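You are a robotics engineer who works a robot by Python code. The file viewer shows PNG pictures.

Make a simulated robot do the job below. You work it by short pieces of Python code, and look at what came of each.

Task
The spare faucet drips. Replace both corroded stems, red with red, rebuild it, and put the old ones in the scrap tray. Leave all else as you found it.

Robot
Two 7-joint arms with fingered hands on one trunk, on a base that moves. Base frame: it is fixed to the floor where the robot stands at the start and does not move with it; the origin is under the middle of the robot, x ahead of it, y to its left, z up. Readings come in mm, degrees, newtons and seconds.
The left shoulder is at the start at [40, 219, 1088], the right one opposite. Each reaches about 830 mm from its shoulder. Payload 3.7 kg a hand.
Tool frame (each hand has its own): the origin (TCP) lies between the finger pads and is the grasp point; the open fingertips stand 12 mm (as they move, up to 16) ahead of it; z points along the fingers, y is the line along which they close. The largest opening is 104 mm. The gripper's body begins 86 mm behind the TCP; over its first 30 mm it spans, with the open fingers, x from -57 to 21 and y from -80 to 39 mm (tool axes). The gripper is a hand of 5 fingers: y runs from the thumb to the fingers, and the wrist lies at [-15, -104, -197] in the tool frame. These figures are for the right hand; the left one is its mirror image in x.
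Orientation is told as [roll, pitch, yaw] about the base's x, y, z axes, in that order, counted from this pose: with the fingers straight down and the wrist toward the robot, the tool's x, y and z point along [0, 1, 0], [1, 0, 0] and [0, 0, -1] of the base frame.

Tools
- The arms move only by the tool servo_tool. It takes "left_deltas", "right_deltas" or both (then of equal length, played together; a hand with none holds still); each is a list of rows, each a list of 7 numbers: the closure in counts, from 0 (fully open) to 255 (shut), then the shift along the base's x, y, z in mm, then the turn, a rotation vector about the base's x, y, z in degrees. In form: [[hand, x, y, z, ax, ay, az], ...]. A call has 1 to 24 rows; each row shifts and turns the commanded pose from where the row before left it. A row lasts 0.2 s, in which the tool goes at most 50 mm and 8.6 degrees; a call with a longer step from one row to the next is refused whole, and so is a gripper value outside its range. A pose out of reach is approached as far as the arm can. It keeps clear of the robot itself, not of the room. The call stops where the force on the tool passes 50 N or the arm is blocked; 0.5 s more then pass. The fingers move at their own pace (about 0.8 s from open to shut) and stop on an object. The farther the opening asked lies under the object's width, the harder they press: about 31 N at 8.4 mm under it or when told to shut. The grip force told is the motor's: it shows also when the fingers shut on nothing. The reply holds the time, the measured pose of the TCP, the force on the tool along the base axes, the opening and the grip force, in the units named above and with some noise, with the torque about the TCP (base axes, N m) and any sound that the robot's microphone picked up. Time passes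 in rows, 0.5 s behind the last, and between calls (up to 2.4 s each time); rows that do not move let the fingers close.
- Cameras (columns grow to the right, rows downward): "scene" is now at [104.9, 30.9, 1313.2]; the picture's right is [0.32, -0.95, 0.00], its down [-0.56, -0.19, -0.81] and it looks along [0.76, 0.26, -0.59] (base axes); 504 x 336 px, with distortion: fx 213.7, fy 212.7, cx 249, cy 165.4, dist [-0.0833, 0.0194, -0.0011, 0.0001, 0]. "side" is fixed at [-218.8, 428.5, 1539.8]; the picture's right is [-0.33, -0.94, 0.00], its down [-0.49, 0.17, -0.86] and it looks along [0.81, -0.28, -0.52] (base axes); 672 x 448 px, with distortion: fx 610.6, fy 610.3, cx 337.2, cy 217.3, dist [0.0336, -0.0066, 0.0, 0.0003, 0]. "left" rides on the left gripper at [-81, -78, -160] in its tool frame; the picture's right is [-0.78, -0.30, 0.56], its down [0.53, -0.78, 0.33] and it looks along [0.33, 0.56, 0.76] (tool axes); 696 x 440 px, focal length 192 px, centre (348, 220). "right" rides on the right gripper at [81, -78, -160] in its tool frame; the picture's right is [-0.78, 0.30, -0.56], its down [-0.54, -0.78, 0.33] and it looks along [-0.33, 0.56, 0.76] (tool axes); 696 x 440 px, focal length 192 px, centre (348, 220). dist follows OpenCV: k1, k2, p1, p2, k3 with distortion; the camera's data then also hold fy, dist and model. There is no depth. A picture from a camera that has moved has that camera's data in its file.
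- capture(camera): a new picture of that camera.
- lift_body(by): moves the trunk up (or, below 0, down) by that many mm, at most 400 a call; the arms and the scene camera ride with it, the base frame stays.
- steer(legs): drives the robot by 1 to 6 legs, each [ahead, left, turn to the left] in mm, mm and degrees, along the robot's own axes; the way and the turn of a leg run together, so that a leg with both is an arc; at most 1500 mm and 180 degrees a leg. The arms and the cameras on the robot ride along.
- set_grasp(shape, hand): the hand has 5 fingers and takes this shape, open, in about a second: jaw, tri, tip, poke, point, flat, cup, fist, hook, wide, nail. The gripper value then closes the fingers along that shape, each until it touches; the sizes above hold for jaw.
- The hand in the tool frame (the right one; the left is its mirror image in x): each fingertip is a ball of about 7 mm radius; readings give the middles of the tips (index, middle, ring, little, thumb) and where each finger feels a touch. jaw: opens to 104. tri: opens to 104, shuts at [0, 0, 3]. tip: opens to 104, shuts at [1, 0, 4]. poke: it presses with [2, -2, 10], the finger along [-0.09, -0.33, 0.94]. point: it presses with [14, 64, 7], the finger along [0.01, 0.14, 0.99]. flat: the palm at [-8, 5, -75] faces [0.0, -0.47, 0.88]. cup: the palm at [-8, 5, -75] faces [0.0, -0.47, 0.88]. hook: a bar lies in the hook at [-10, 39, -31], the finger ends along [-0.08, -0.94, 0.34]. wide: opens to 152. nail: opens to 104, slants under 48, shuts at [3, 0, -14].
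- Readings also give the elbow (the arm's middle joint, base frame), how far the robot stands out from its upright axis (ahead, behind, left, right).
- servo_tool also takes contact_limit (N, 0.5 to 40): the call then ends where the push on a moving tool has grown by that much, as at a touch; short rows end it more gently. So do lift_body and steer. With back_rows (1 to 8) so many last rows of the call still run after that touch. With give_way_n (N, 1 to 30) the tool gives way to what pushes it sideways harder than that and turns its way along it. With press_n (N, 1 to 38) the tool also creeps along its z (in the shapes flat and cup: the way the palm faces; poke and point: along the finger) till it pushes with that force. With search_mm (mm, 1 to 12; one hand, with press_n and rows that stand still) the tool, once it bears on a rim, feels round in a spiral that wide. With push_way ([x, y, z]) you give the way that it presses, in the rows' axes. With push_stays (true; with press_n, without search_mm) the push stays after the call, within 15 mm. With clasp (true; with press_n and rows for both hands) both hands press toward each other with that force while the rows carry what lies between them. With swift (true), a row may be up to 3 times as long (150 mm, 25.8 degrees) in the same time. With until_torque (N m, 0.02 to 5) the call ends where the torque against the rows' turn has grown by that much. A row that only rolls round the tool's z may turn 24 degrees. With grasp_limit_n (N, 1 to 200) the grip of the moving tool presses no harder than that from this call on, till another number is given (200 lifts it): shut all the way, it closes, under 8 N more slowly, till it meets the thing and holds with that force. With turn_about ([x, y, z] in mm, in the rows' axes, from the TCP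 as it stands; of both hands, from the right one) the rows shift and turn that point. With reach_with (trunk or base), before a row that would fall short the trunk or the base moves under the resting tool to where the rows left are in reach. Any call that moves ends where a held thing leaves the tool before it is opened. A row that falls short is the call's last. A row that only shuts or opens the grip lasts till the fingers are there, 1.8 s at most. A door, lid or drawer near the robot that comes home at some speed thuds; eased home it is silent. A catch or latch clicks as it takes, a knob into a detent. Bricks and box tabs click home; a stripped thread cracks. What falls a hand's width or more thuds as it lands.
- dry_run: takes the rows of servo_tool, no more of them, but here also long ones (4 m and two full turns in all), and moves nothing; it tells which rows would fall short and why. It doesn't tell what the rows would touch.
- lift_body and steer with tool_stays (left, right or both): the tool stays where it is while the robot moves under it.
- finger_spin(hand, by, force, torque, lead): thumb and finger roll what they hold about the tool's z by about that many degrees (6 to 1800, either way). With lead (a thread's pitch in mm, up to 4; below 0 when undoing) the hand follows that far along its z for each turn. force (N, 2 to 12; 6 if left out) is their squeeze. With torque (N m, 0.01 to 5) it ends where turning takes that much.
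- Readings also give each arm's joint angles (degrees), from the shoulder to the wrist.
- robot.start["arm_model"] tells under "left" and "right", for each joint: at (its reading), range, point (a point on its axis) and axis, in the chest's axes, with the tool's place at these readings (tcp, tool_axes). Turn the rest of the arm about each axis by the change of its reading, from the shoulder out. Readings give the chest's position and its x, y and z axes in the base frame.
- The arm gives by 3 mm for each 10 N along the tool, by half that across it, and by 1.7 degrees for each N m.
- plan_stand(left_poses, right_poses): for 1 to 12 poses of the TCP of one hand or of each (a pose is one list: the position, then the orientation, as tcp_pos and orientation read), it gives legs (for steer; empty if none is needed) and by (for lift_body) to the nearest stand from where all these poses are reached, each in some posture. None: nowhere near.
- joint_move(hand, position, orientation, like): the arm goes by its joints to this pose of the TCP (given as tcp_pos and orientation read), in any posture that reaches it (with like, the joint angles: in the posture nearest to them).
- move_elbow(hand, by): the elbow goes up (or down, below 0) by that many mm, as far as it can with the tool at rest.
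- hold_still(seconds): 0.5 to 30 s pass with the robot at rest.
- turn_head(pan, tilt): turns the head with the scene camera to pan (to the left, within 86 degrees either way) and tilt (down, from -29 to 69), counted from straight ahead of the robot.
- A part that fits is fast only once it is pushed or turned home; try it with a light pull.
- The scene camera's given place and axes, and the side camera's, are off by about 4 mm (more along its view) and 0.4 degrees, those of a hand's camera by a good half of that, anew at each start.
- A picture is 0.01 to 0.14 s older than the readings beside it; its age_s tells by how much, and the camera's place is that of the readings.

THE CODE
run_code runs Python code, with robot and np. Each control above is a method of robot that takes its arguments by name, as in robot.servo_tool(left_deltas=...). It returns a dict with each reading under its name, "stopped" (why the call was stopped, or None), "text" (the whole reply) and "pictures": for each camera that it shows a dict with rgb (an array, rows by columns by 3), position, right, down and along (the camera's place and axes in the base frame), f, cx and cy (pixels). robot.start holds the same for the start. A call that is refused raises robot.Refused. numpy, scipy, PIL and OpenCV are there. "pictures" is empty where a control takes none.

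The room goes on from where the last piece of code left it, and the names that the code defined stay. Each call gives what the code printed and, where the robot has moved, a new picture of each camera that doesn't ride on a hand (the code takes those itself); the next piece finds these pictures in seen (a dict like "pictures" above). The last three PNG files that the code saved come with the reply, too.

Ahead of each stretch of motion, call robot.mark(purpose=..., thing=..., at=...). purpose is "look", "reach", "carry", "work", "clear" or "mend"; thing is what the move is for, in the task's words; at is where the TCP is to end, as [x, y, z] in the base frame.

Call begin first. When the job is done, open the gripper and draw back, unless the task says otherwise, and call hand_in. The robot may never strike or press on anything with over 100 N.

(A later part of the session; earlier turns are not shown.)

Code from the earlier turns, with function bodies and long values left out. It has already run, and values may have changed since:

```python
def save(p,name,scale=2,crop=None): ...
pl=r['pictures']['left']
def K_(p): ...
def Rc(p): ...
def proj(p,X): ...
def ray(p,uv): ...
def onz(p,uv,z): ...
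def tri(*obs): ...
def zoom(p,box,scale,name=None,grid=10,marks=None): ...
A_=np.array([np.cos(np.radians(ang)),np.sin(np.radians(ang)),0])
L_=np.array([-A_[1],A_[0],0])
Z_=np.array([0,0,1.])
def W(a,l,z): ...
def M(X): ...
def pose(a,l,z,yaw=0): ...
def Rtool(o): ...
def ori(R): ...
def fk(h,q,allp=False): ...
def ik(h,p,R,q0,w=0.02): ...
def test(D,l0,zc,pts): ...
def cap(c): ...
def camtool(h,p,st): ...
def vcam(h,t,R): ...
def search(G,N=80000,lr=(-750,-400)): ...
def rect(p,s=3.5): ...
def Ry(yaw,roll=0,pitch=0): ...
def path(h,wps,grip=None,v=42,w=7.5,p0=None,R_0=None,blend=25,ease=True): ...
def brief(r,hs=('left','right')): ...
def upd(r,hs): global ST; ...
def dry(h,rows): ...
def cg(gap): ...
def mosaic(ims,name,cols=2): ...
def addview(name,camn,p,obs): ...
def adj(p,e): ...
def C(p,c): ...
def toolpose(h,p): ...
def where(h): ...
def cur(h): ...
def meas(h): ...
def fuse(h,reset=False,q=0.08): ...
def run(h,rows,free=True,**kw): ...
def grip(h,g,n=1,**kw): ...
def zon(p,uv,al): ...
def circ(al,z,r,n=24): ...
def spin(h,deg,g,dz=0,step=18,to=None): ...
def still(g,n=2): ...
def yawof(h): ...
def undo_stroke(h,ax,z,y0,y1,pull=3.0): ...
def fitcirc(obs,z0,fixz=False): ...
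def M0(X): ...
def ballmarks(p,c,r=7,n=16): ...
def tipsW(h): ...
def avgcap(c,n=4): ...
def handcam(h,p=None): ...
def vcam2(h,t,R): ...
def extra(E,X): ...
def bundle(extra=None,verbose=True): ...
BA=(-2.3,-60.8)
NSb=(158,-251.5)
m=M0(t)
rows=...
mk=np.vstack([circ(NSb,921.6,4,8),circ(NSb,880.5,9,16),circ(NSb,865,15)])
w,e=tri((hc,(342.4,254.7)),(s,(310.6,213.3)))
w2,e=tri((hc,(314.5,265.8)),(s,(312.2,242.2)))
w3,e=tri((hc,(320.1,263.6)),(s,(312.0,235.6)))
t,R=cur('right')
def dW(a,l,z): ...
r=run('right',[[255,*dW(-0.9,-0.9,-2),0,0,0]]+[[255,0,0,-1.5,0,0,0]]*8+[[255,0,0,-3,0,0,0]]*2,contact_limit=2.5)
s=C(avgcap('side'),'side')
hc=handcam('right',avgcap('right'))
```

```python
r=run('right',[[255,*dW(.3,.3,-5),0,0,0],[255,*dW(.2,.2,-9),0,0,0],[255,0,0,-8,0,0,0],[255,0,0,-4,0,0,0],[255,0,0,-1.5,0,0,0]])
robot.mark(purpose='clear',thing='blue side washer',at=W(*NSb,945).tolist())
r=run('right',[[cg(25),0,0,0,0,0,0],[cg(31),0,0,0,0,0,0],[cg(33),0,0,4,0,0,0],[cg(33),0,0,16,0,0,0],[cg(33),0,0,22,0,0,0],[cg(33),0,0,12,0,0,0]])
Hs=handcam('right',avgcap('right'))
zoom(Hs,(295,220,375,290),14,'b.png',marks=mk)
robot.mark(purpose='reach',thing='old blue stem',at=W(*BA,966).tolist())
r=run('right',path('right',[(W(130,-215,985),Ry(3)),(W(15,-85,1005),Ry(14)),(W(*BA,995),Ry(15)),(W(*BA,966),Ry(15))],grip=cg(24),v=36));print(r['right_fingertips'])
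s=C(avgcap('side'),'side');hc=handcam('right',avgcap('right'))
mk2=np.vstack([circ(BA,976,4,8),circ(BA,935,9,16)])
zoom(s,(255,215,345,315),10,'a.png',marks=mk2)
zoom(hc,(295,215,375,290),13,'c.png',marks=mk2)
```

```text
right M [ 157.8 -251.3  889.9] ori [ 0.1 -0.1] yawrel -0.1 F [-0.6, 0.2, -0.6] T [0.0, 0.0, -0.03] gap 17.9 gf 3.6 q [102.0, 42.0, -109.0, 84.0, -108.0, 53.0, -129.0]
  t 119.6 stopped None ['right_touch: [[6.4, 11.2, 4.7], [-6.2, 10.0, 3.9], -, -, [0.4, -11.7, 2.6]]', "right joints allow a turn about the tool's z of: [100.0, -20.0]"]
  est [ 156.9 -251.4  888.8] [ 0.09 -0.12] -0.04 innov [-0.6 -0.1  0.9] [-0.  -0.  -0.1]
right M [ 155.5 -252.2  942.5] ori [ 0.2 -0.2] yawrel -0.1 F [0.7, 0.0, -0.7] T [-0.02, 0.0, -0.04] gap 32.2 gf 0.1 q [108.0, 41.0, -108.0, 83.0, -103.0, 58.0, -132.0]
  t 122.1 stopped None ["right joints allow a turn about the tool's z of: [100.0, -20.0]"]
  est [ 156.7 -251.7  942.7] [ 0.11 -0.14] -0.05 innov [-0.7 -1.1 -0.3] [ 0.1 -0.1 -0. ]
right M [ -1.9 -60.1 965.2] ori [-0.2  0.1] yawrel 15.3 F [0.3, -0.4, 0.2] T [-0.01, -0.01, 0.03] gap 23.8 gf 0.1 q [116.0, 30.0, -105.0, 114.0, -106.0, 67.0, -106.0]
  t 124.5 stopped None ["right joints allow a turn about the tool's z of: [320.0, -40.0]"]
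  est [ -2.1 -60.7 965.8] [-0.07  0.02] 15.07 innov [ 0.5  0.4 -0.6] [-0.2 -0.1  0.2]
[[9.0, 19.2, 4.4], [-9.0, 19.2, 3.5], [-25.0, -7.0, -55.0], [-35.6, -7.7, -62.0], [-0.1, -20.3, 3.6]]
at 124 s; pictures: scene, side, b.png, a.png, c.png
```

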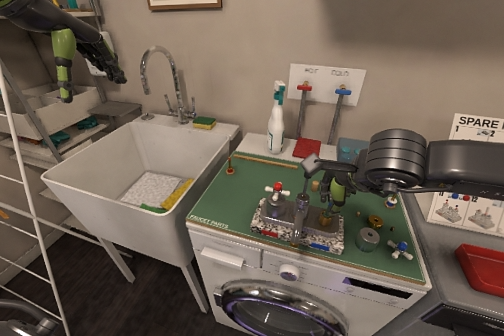

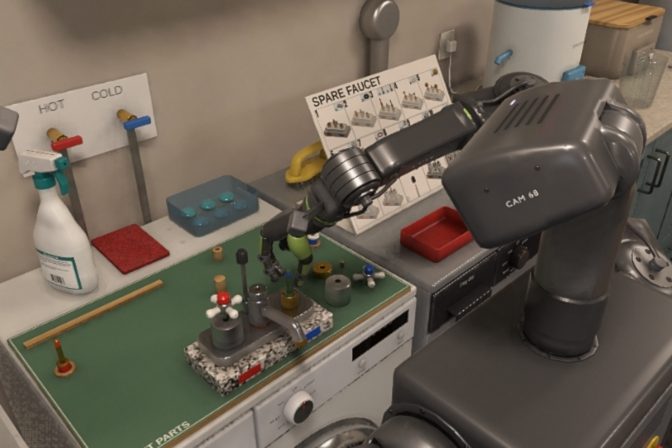

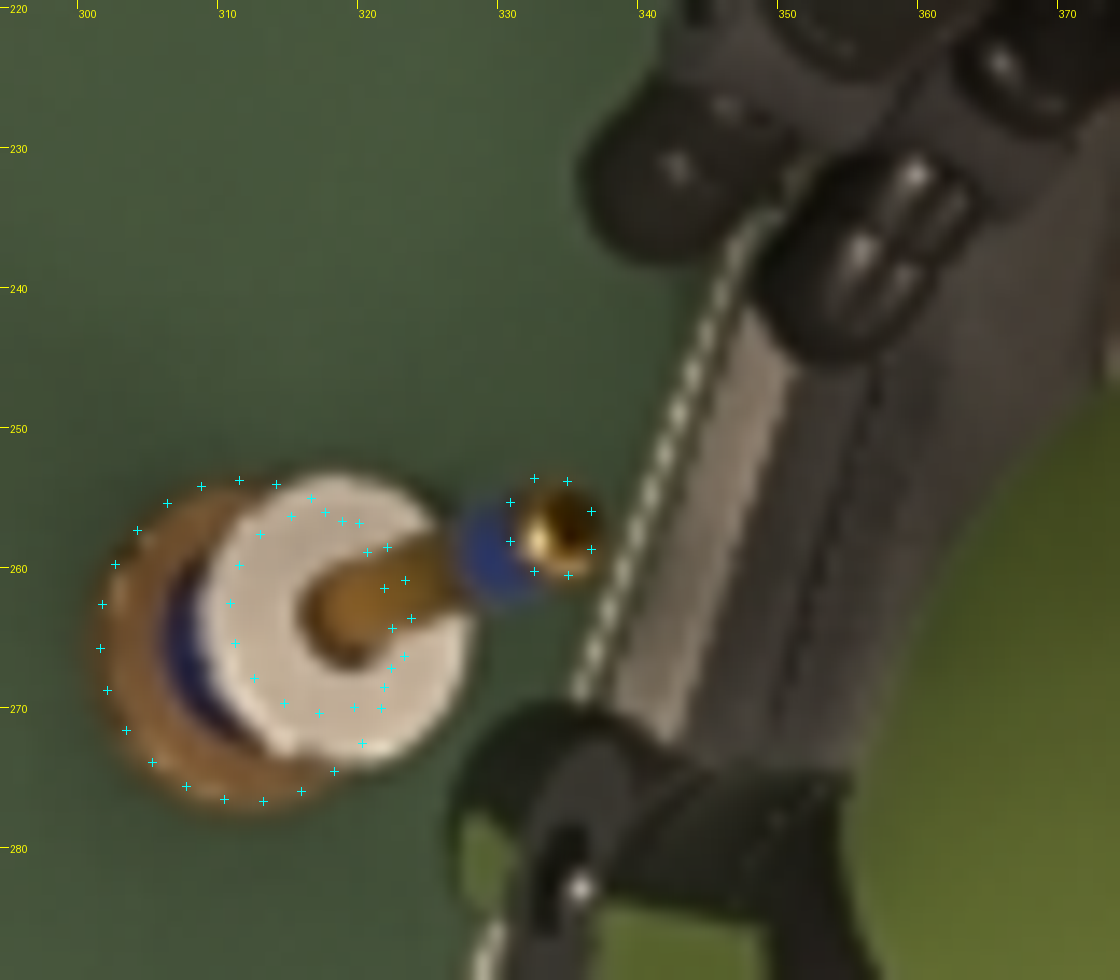

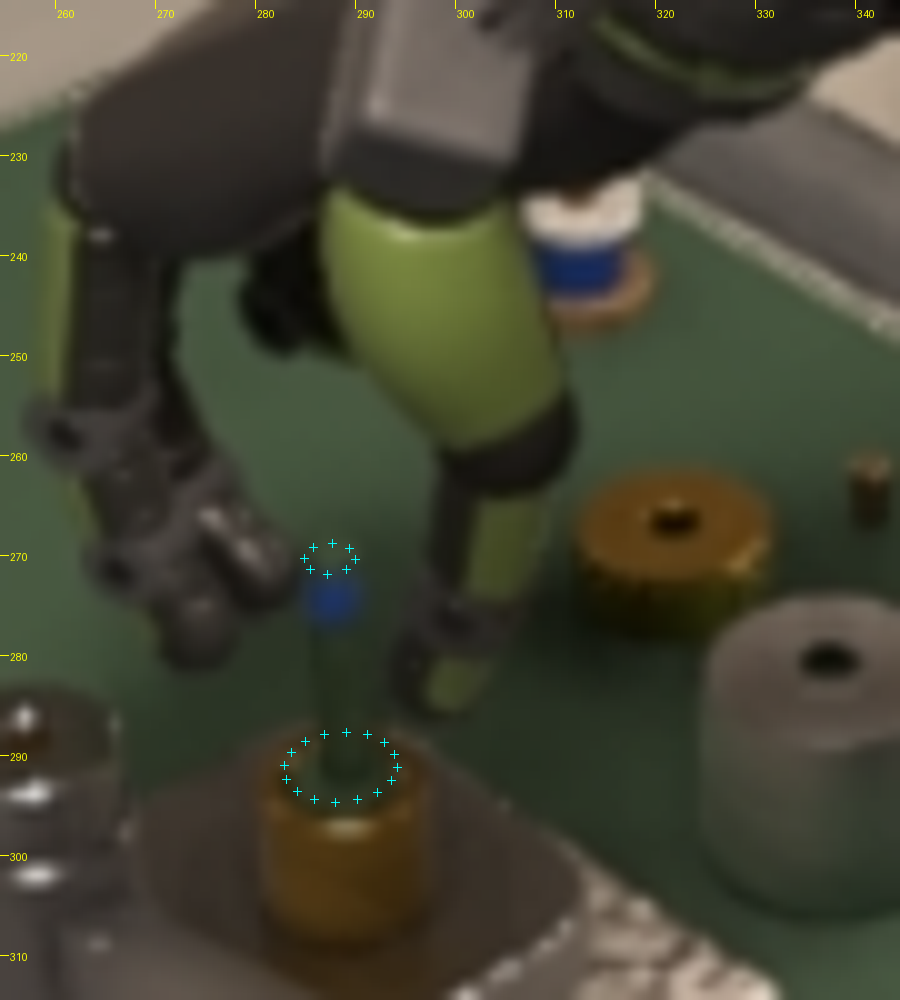

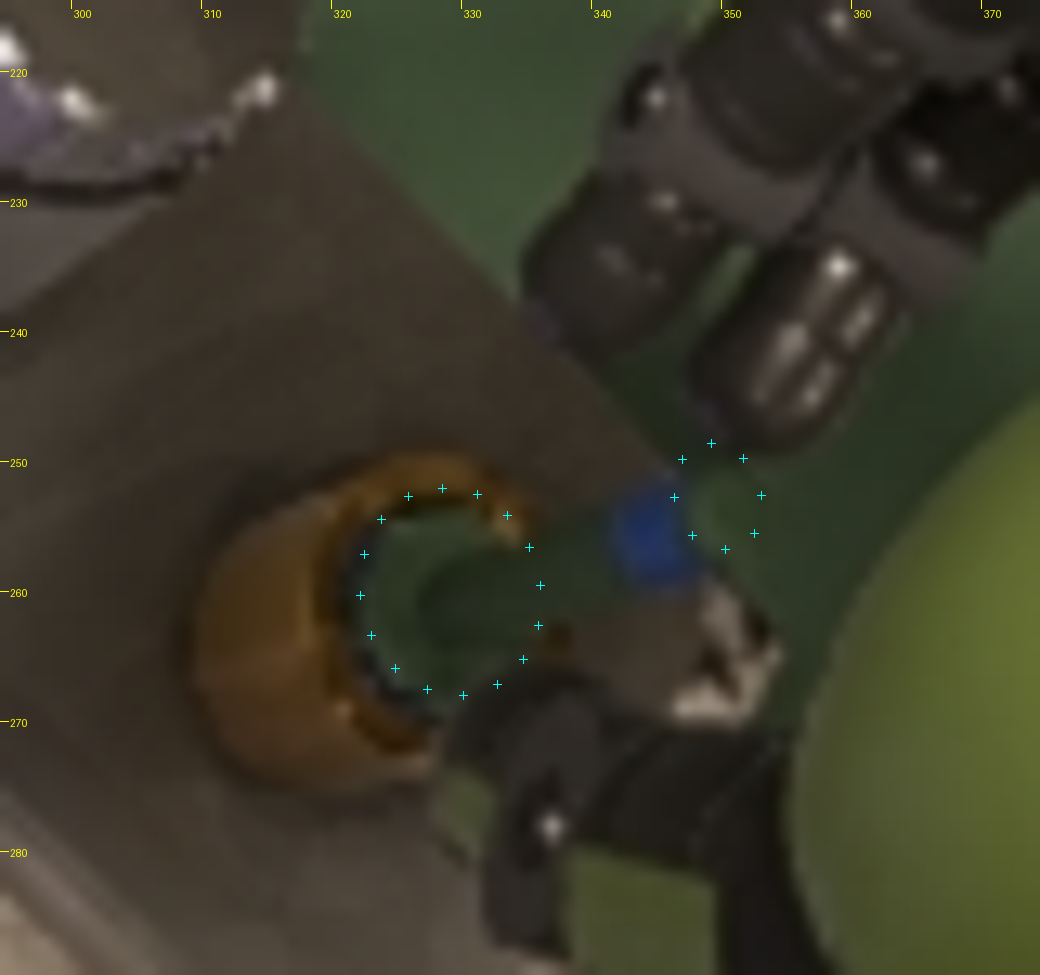

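```python
r=run('right',[[cg(16),*dW(-0.8,0,0),0,0,0],[255,0,0,0,0,0,0],[255,0,0,0,0,0,0]],free=False,grasp_limit_n=8);print(r['right_fingertips'])
Ha=cap('right')
robot.mark(purpose='work',thing='old blue stem',at=W(*BA,1000).tolist())
r=run('right',[[255,0,0,d,0,0,0] for d in (1,1.5,2,2,3,4,4)],free=False,contact_limit=6);print(r['right_fingertips'])
Hb=cap('right');mosaic([zoom(Ha,(305,210,380,295),9),zoom(Hb,(305,210,380,295),9)],'a.png')
zoom(avgcap('side'),(260,235,325,320),12,'b.png')
```

```text
right M [ -2.7 -60.4 965.3] ori [-0.2  0.2] yawrel 15.3 F [-0.5, -1.0, 0.0] T [-0.02, 0.03, 0.0] gap 2.0 gf 5.6 q [116.0, 30.0, -105.0, 114.0, -106.0, 67.0, -106.0]
  t 126.5 stopped None ['left_mean force: [-0.47, -0.14, 0.12]', 'right_mean force: [-0.55, -0.01, 0.06]', 'right_touch: [[4.2, 3.3, 2.4], [-3.8, 4.9, 2.5], -, -, [-0.2, -1.3, 3.4]]', "right joints allow a turn about the tool's z of: [320.0, -40.0]"]
  cmd [ -2.9 -60.7 965.8] meas [ -2.7 -60.5 965.4]
[[8.6, 5.3, 3.2], [-9.1, 6.1, 2.7], [-23.6, -7.3, -59.7], [-36.0, -8.6, -65.2], [-0.3, -6.5, 1.7]]
right M [ -4.7 -60.7 982.2] ori [-0.1  0.1] yawrel 15.3 F [0.6, 0.3, -0.2] T [-0.01, -0.05, -0.02] gap 1.9 gf 5.7 q [117.0, 31.0, -103.0, 113.0, -103.0, 68.0, -108.0]
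  t 128.3 stopped None ['right_touch: [[4.0, 3.9, 2.9], [-4.1, 3.9, 2.9], -, -, [0.3, -1.0, 3.2]]', "right joints allow a turn about the tool's z of: [320.0, -40.0]"]
  cmd [ -2.9 -60.7 983.3] meas [ -4.4 -60.8 982.5]
[[8.1, 5.9, 4.3], [-9.1, 6.1, 2.7], [-25.5, -3.8, -64.7], [-37.0, -5.2, -69.8], [-0.3, -6.5, 1.7]]
at 128 s; pictures: scene, side, a.png, b.png
```

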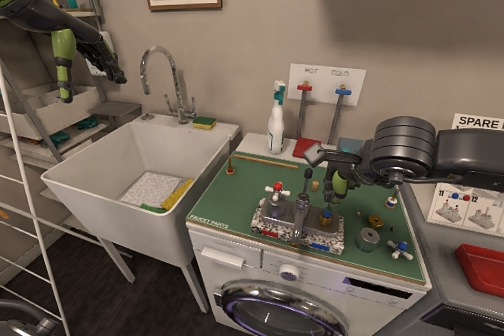

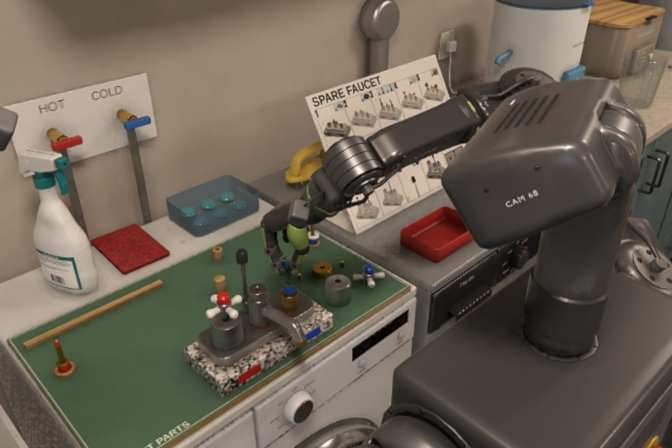

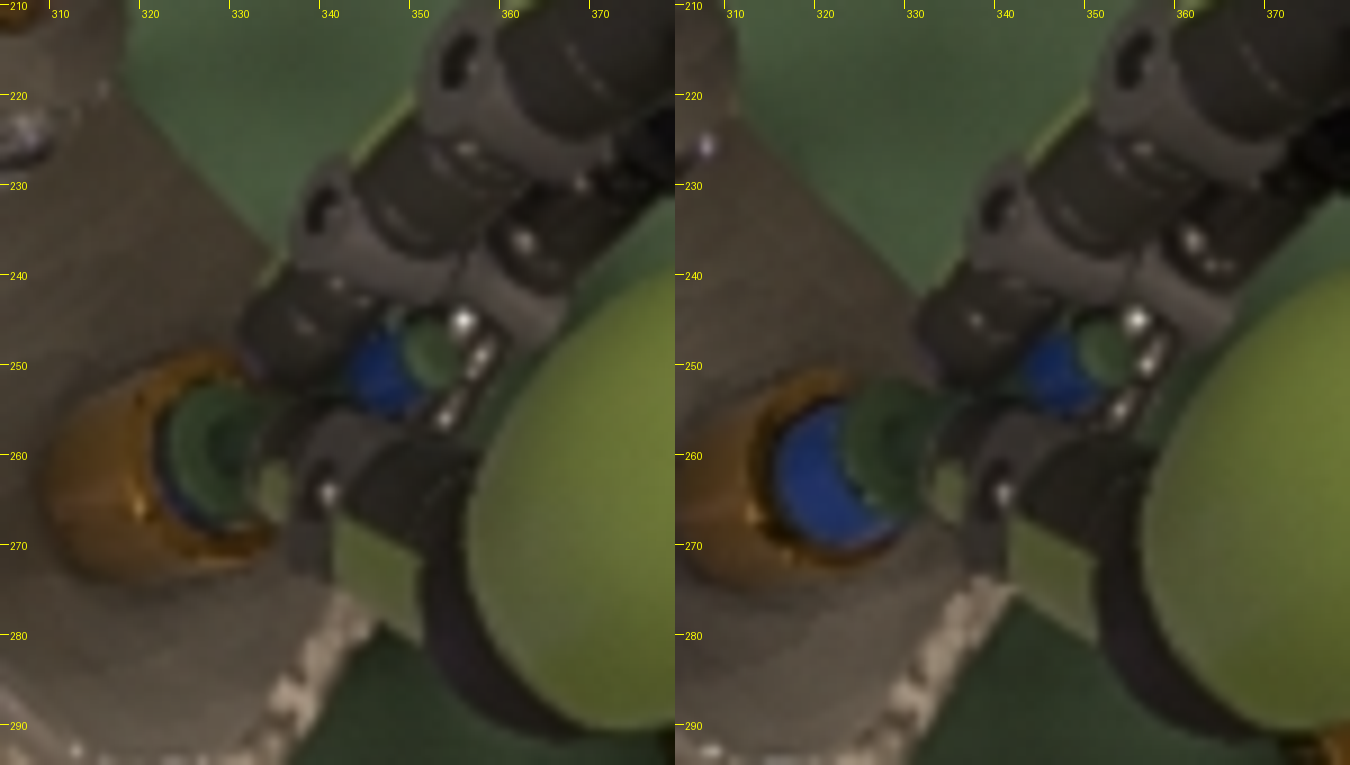

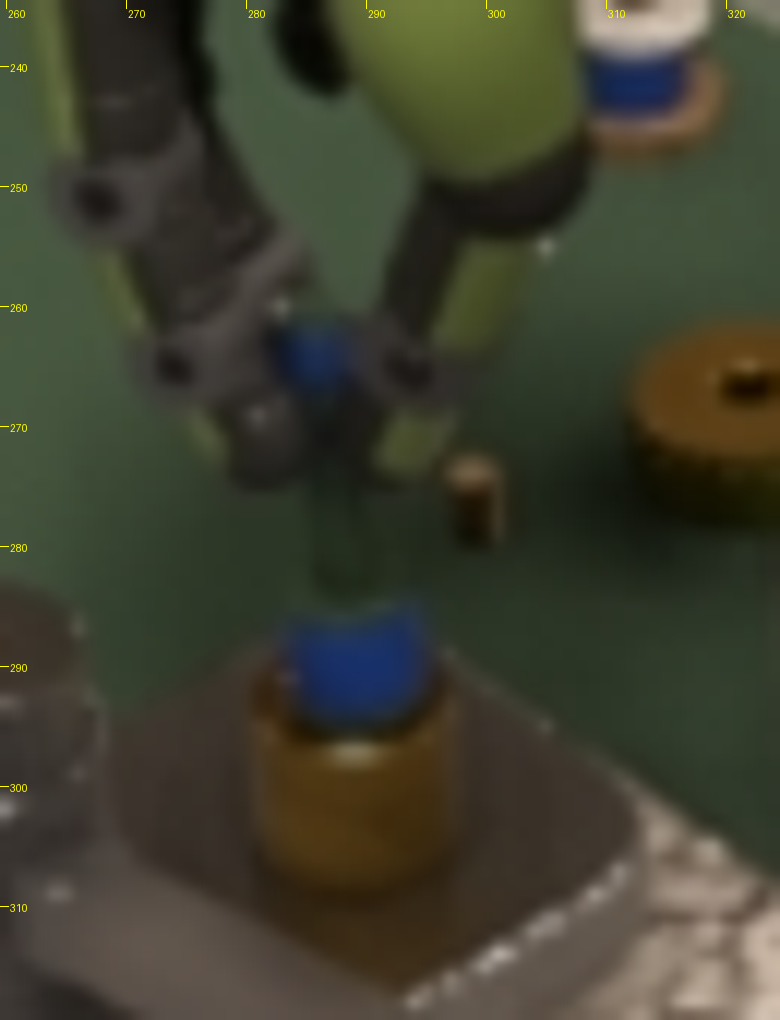

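```python
robot.mark(purpose='carry',thing='old blue stem',at=W(22,-462,892).tolist())
r=run('right',path('right',[(W(-2.5,-60.7,1003),None),(W(0,-95,1012),None)],v=16))
s=C(avgcap('side'),'side');hc=handcam('right',avgcap('right'));Hv=hc
zoom(hc,(255,200,375,300),9,'a.png')
tr=np.array([W(a,l,z) for a,l,z in [(-42,-397,875),(58,-400,875),(-42,-540,875),(58,-542,875)]])
zoom(s,(390,195,500,275),10,'b.png',marks=tr)
zoom(C(pl,'left'),(510,0,640,95),9,'c.png',marks=tr)
```

```text
right M [-4.0000e-01 -9.4200e+01  1.0115e+03] ori [-0.2  0.1] yawrel 15.3 F [0.4, -0.2, -0.1] T [0.0, 0.02, 0.01] gap 1.9 gf 5.5 q [120.0, 37.0, -101.0, 113.0, -99.0, 69.0, -115.0]
  t 129.8 stopped None ['right_touch: [[3.6, 3.9, 2.6], [-3.7, 4.1, 3.2], -, -, [-0.1, -0.9, 3.0]]', "right joints allow a turn about the tool's z of: [320.0, -40.0]"]
  est [-3.000e-01 -9.510e+01  1.012e+03] [-0.11  0.05] 15.13 innov [-0.8 -0.3 -0.1] [-0.2 -0.   0.2]
at 130 s; pictures: scene, side, a.png, b.png, c.png
```

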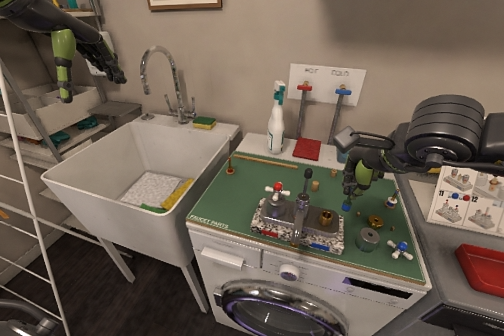

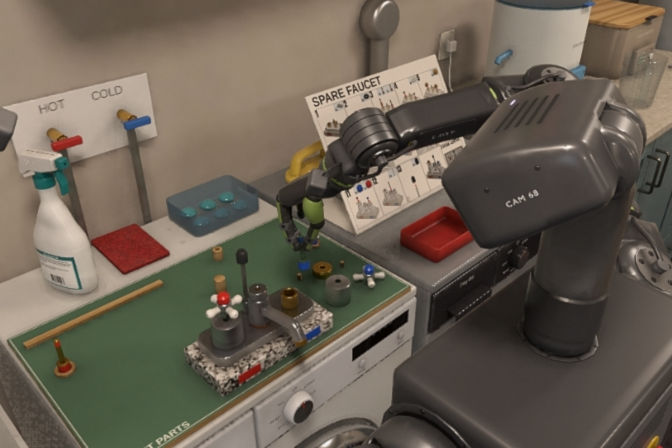

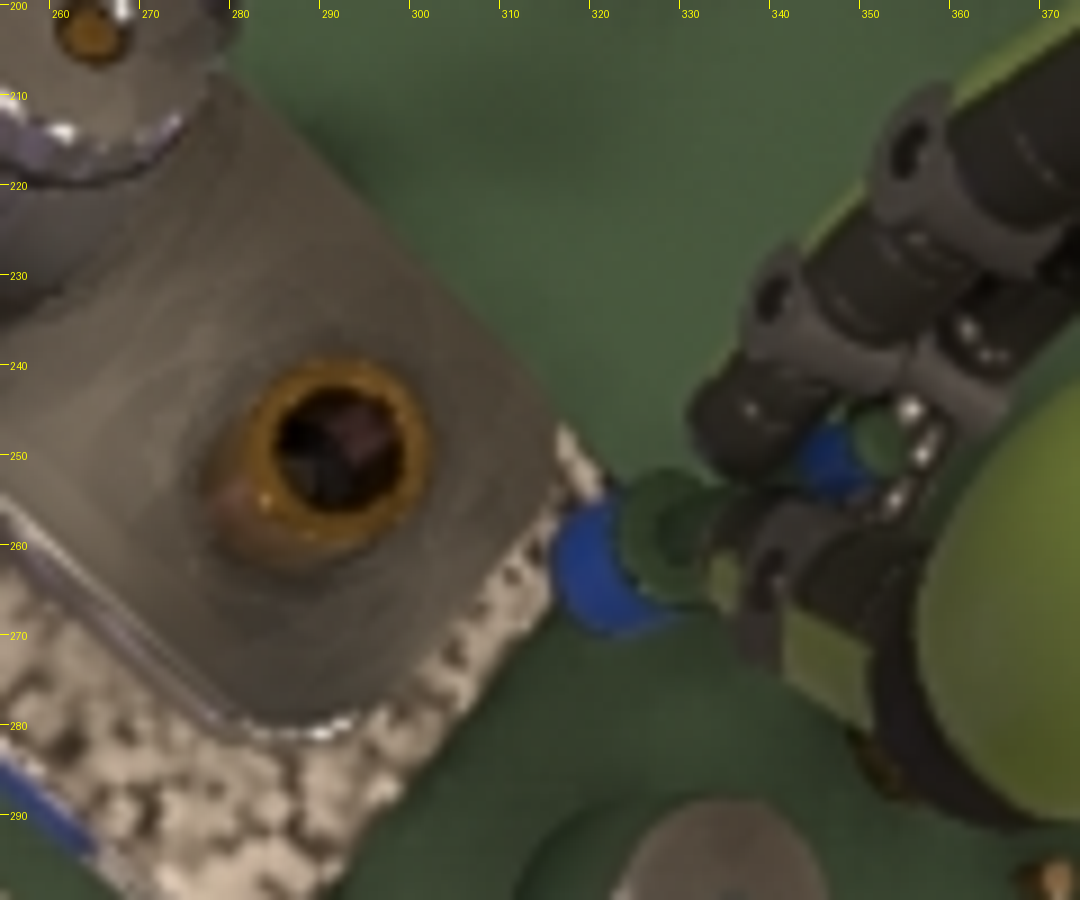

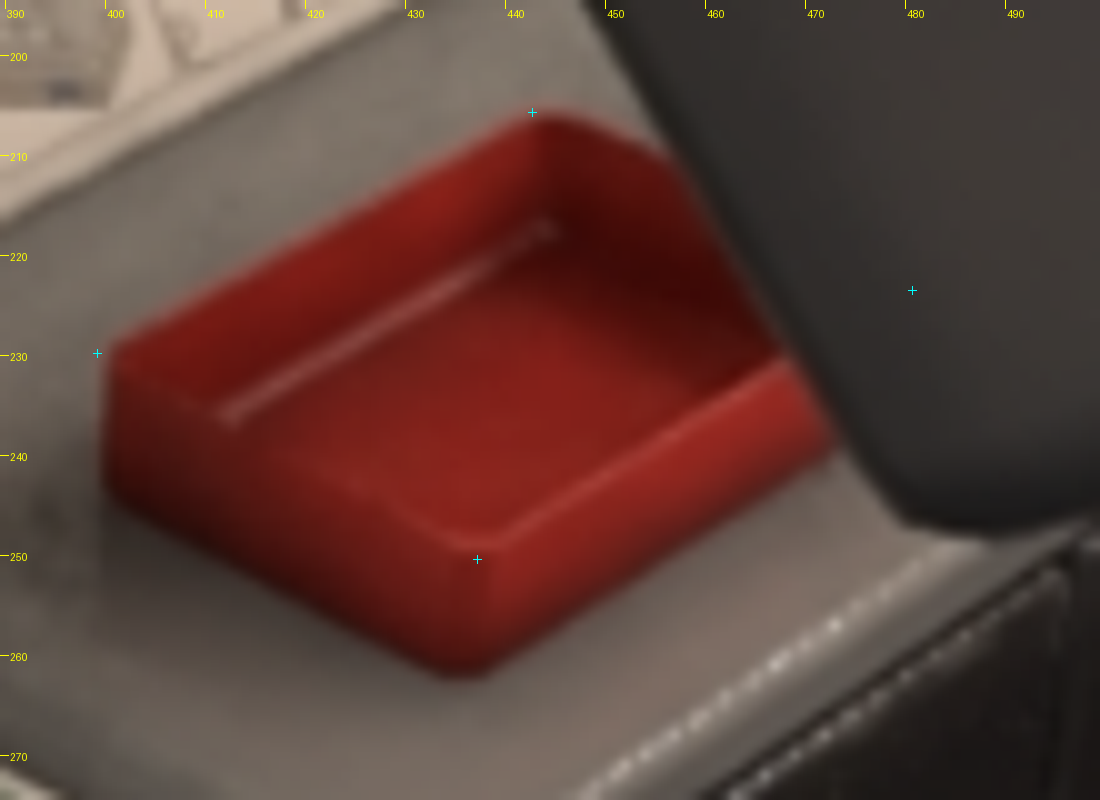

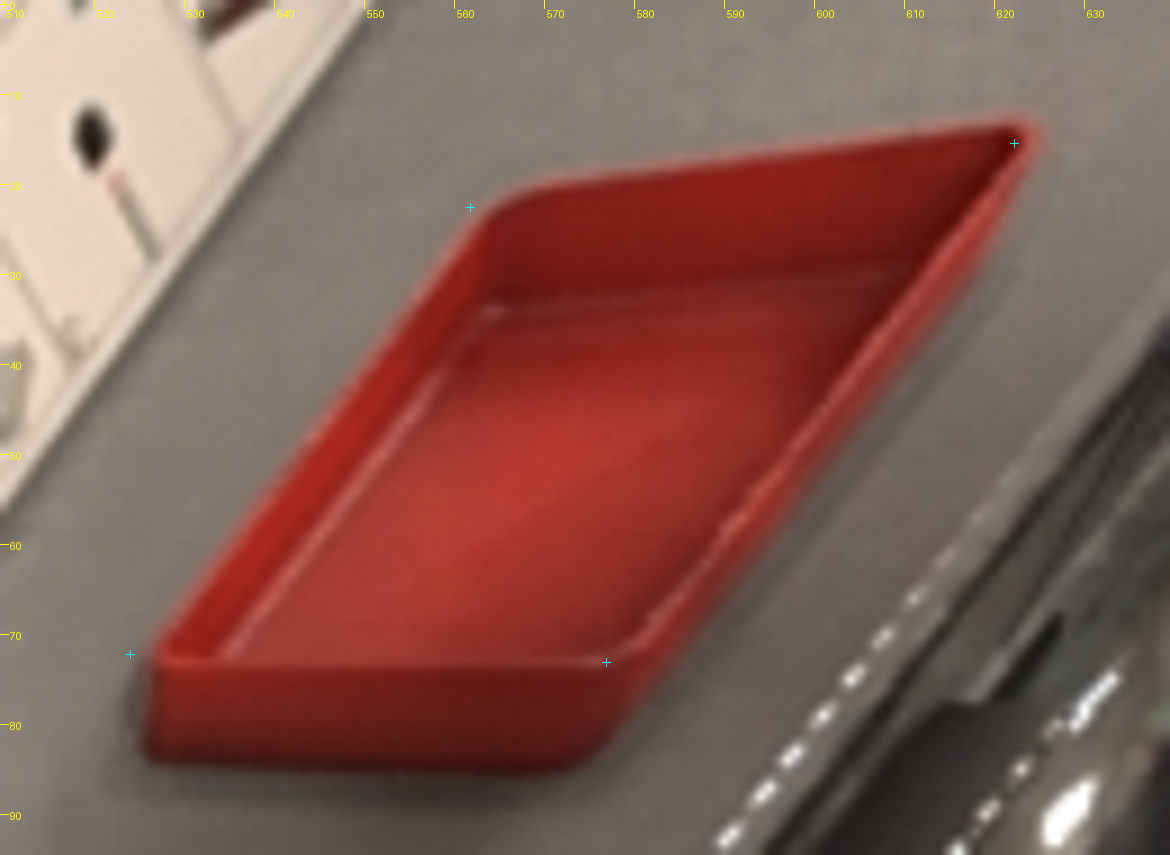

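```python
rows=path('right',[(W(5,-250,1005),Ry(8,-12)),(W(18,-410,975),Ry(0,-33)),(W(20,-458,935),Ry(0,-42)),(W(20,-460,905),Ry(0,-42))],v=42)
dry('right',rows)
r=run('right',rows)
hc=handcam('right');save(hc,'r.png',2)
zoom(avgcap('side'),(380,170,500,275),9,'b.png',marks=tr)
```

```text
every row is in reach
right fingertips at the last pose, as now bent (base frame): [[727.0, -107.0, 896.0], [732.0, -118.0, 908.0], [709.0, -91.0, 970.0], [710.0, -97.0, 981.0], [717.0, -116.0, 903.0]]
right M [  19.3 -460.9  904.9] ori [-41.7  -0.1] yawrel -0.2 F [-0.1, -0.5, -0.8] T [-0.01, -0.02, -0.02] gap 0.0 gf 5.5 q [116.0, 66.0, -126.0, 115.0, -141.0, 78.0, -135.0]
  t 132.4 stopped None ['right_touch: [[4.8, 5.4, 3.8], [-4.2, 5.4, 3.4], -, -, [0.3, 0.4, 3.0]]', "right joints allow a turn about the tool's z of: [320.0, -30.0]"]
  est [  19.8 -460.3  904.8] [-4.19e+01 -4.00e-02] -0.05 innov [-0.5 -0.8 -0.5] [ 0.3 -0.  -0.2]
at 132 s; pictures: scene, side, r.png, b.png
```

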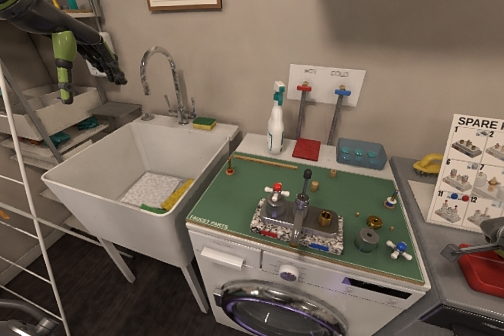

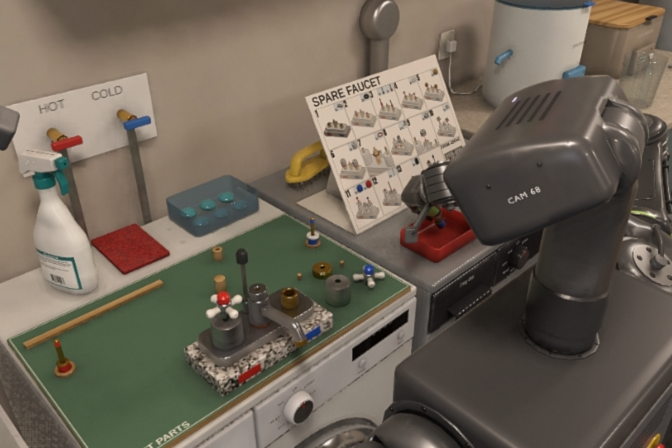

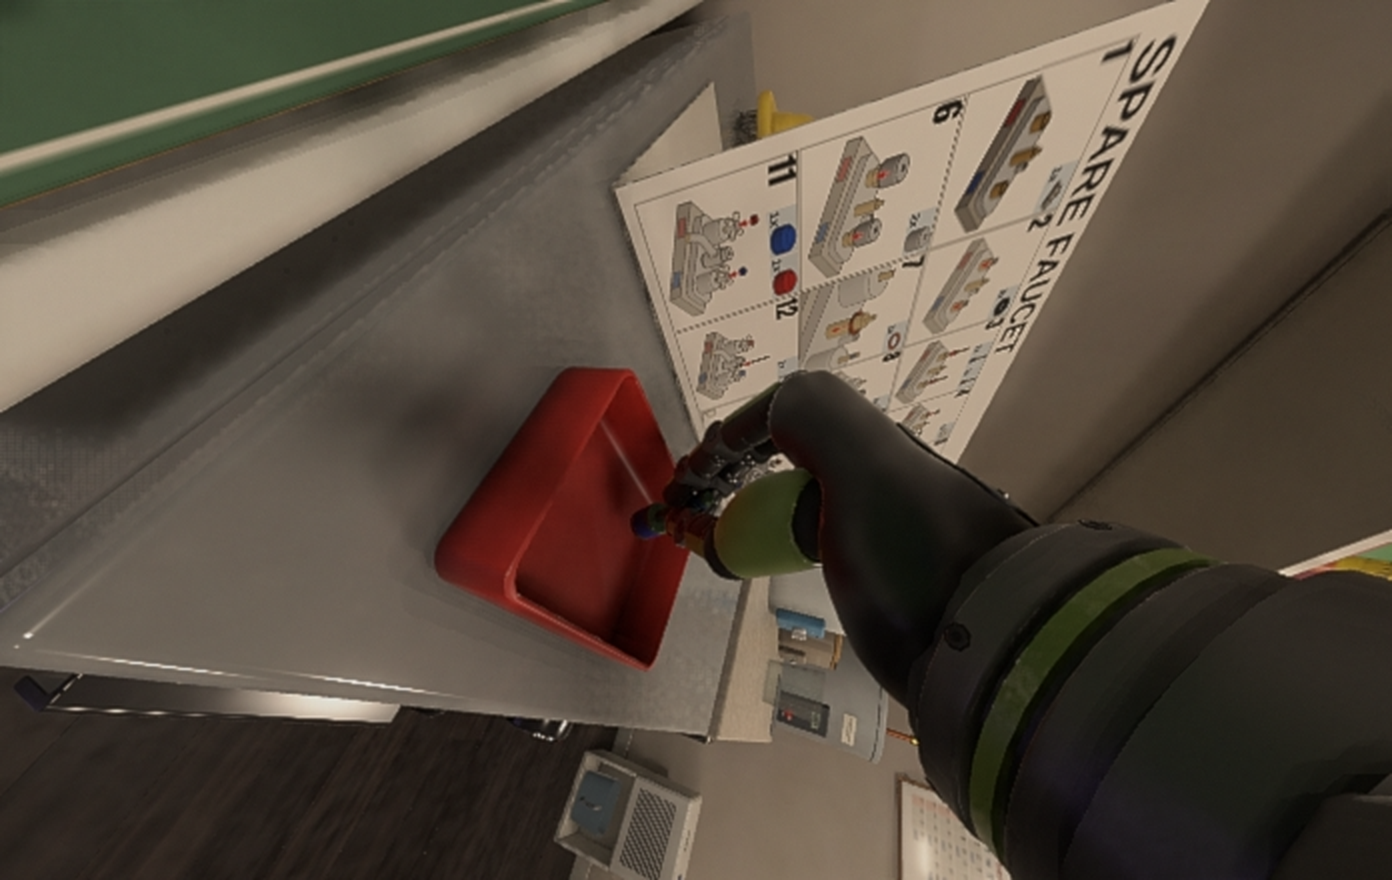

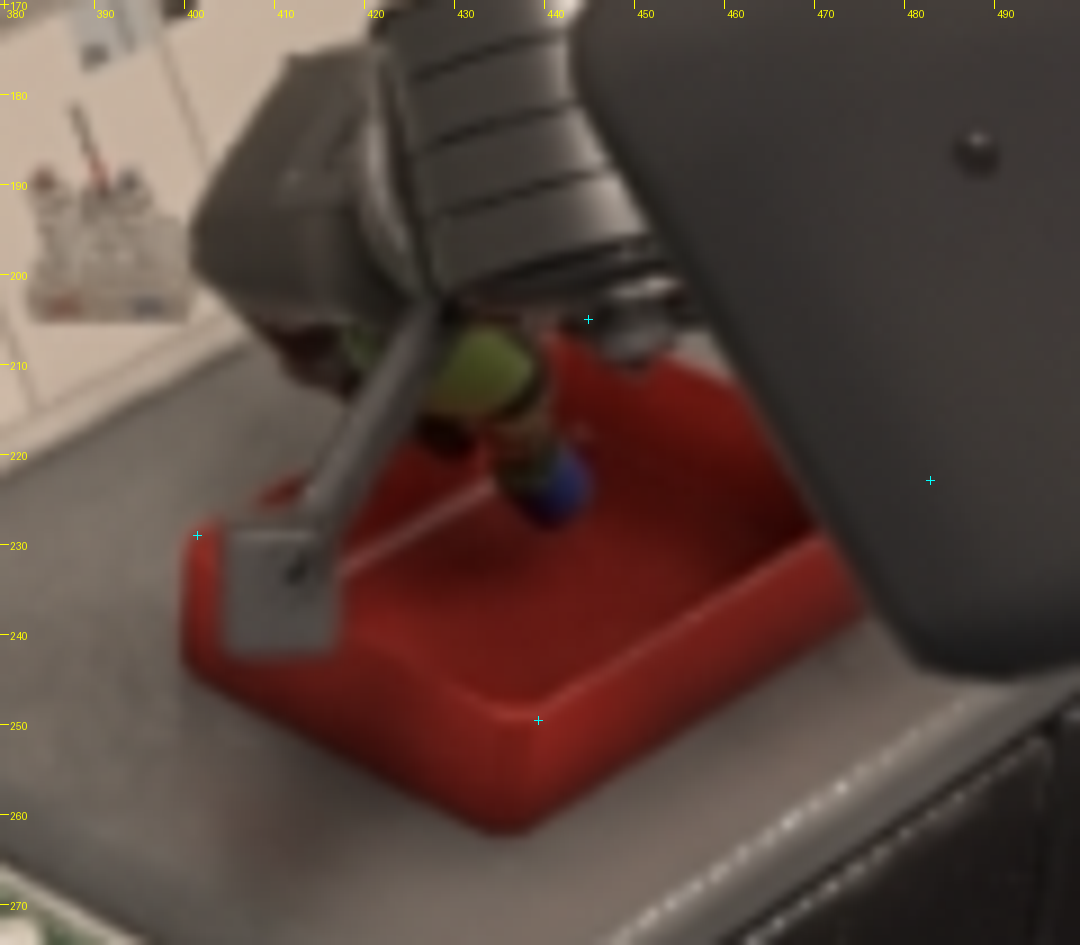

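```python
r=run('right',[[255,0,0,d,0,0,0] for d in (-3,-3,-2,-1.5)],contact_limit=3)
robot.mark(purpose='clear',thing='old blue stem',at=W(30,-430,950).tolist())
r=run('right',[[cg(12),0,0,0,0,0,0],[cg(24),0,0,0,0,0,0],[cg(28),0,0,0,0,0,0]]+path('right',[(W(25,-440,935),Ry(0,-38))],grip=cg(28),v=25))
hc=handcam('right');zoom(hc,(230,180,400,350),6,'a.png')
zoom(avgcap('side'),(380,170,500,275),9,'b.png')
```

```text
right M [  18.5 -461.2  896.4] ori [-41.6  -0.2] yawrel -0.1 F [0.3, -0.1, -0.4] T [-0.02, 0.01, -0.03] gap 0.0 gf 5.0 q [112.0, 67.0, -123.0, 115.0, -143.0, 78.0, -136.0]
  t 133.4 stopped None ['right_touch: [[3.7, 4.7, 4.1], [-4.2, 4.3, 3.0], -, -, [-0.4, 0.2, 3.2]]', "right joints allow a turn about the tool's z of: [320.0, -30.0]"]
  est [  19.6 -460.4  895.8] [-41.83  -0.1 ] -0.06 innov [-0.9 -0.5  1.4] [ 0.3 -0.1 -0. ]
right M [  25.4 -438.5  934.2] ori [-37.9   0.3] yawrel -0.1 F [0.4, -0.1, -0.3] T [0.02, -0.01, 0.05] gap 27.9 gf 0.0 q [116.0, 66.0, -119.0, 115.0, -134.0, 80.0, -139.0]
  t 135.9 stopped None ["right joints allow a turn about the tool's z of: [320.0, -20.0]"]
  est [  25.1 -439.5  934.8] [-37.96   0.08] -0.04 innov [ 0.3  1.5 -0.6] [ 0.   0.3 -0.1]
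at 136 s; pictures: scene, side, a.png, b.png
```

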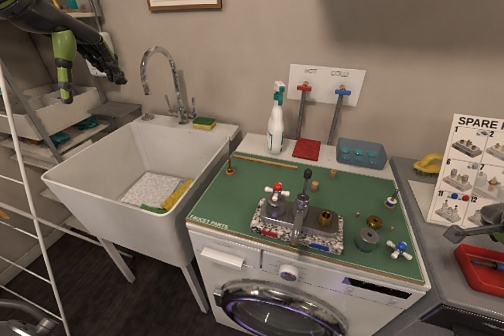

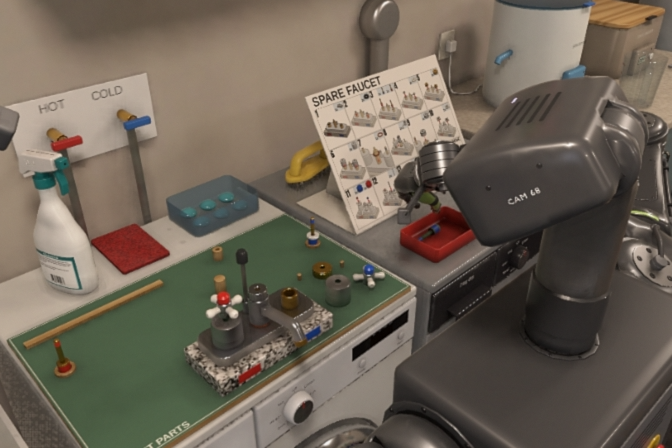

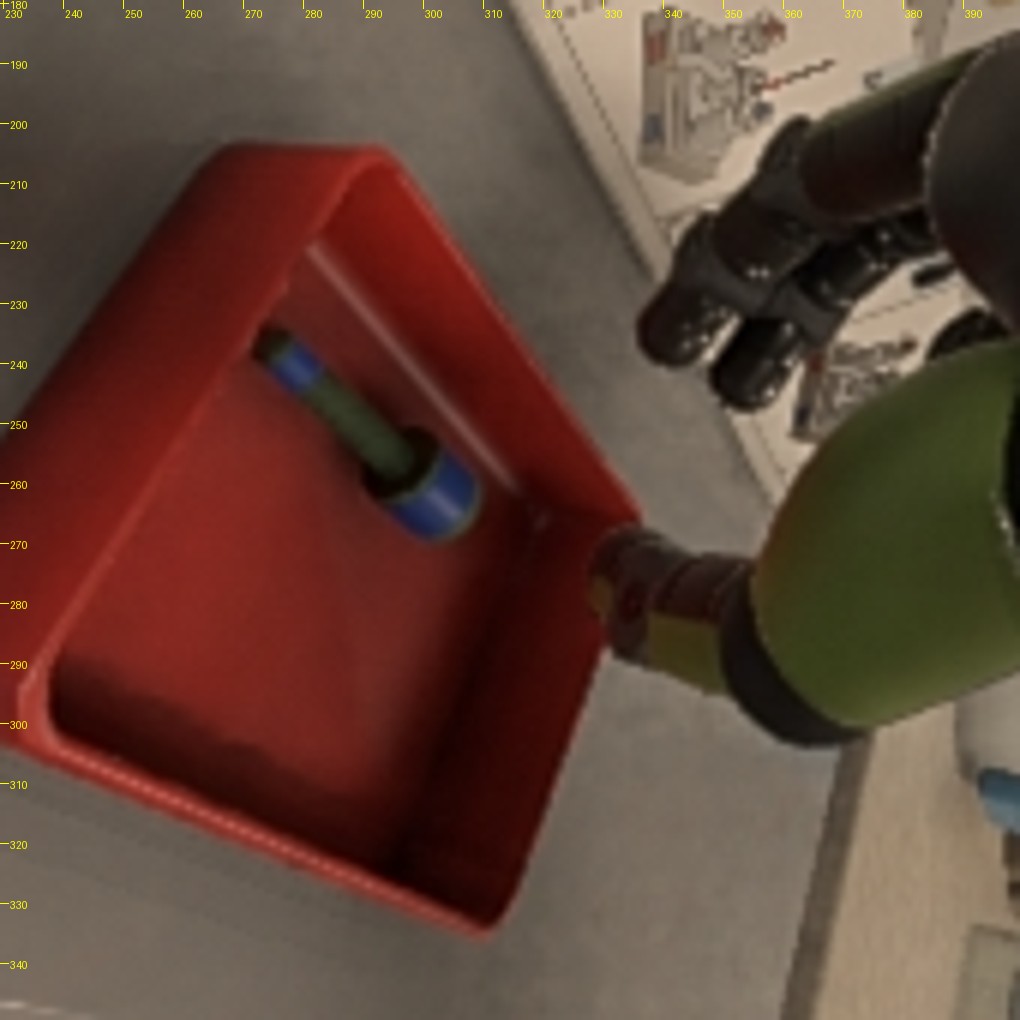

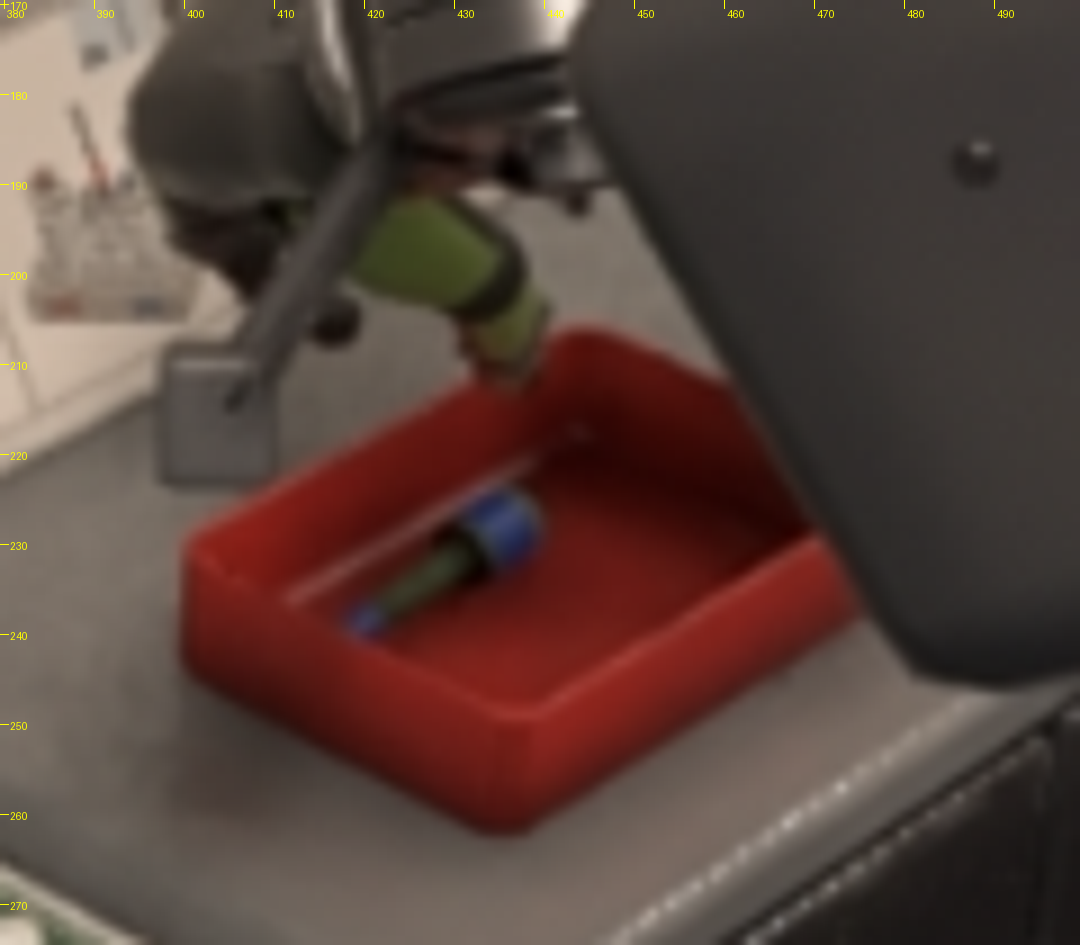

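```python
robot.mark(purpose='reach',thing='new blue stem',at=W(155,-251.3,912.5).tolist())
r=run('right',path('right',[(W(70,-340,965),Ry(0,-16)),(W(145,-260,960),Ry(0)),(W(155,-251.3,942),Ry(0)),(W(155,-251.3,912.5),Ry(0))],grip=cg(22),v=36));print(r['right_fingertips'])
s=C(avgcap('side'),'side');hc=handcam('right',avgcap('right'))
NSb=(157.6,-251.3);mk=np.vstack([circ(NSb,922.5,4,8),circ(NSb,883.5,12.8,16),circ(NSb,865.4,15)])
zoom(s,(285,195,345,255),15,'a.png',marks=mk)
zoom(hc,(295,220,375,290),14,'b.png',marks=mk)
```

```text
right M [ 154.5 -250.8  912.2] ori [0.2 0.1] yawrel -0.2 F [-0.2, 0.5, 0.2] T [-0.01, -0.01, 0.01] gap 22.8 gf 0.1 q [102.0, 42.0, -105.0, 84.0, -107.0, 57.0, -131.0]
  t 138.2 stopped None ["right joints allow a turn about the tool's z of: [100.0, -20.0]"]
  est [ 154.9 -251.5  912.3] [0.05 0.01] -0.05 innov [-0.2 -0.5 -0.7] [ 0.1  0.1 -0.2]
[[9.6, 18.2, 3.2], [-8.9, 19.3, 4.0], [-25.4, -8.1, -54.8], [-35.8, -7.9, -61.5], [0.4, -18.8, 2.3]]
at 138 s; pictures: scene, side, a.png, b.png
```

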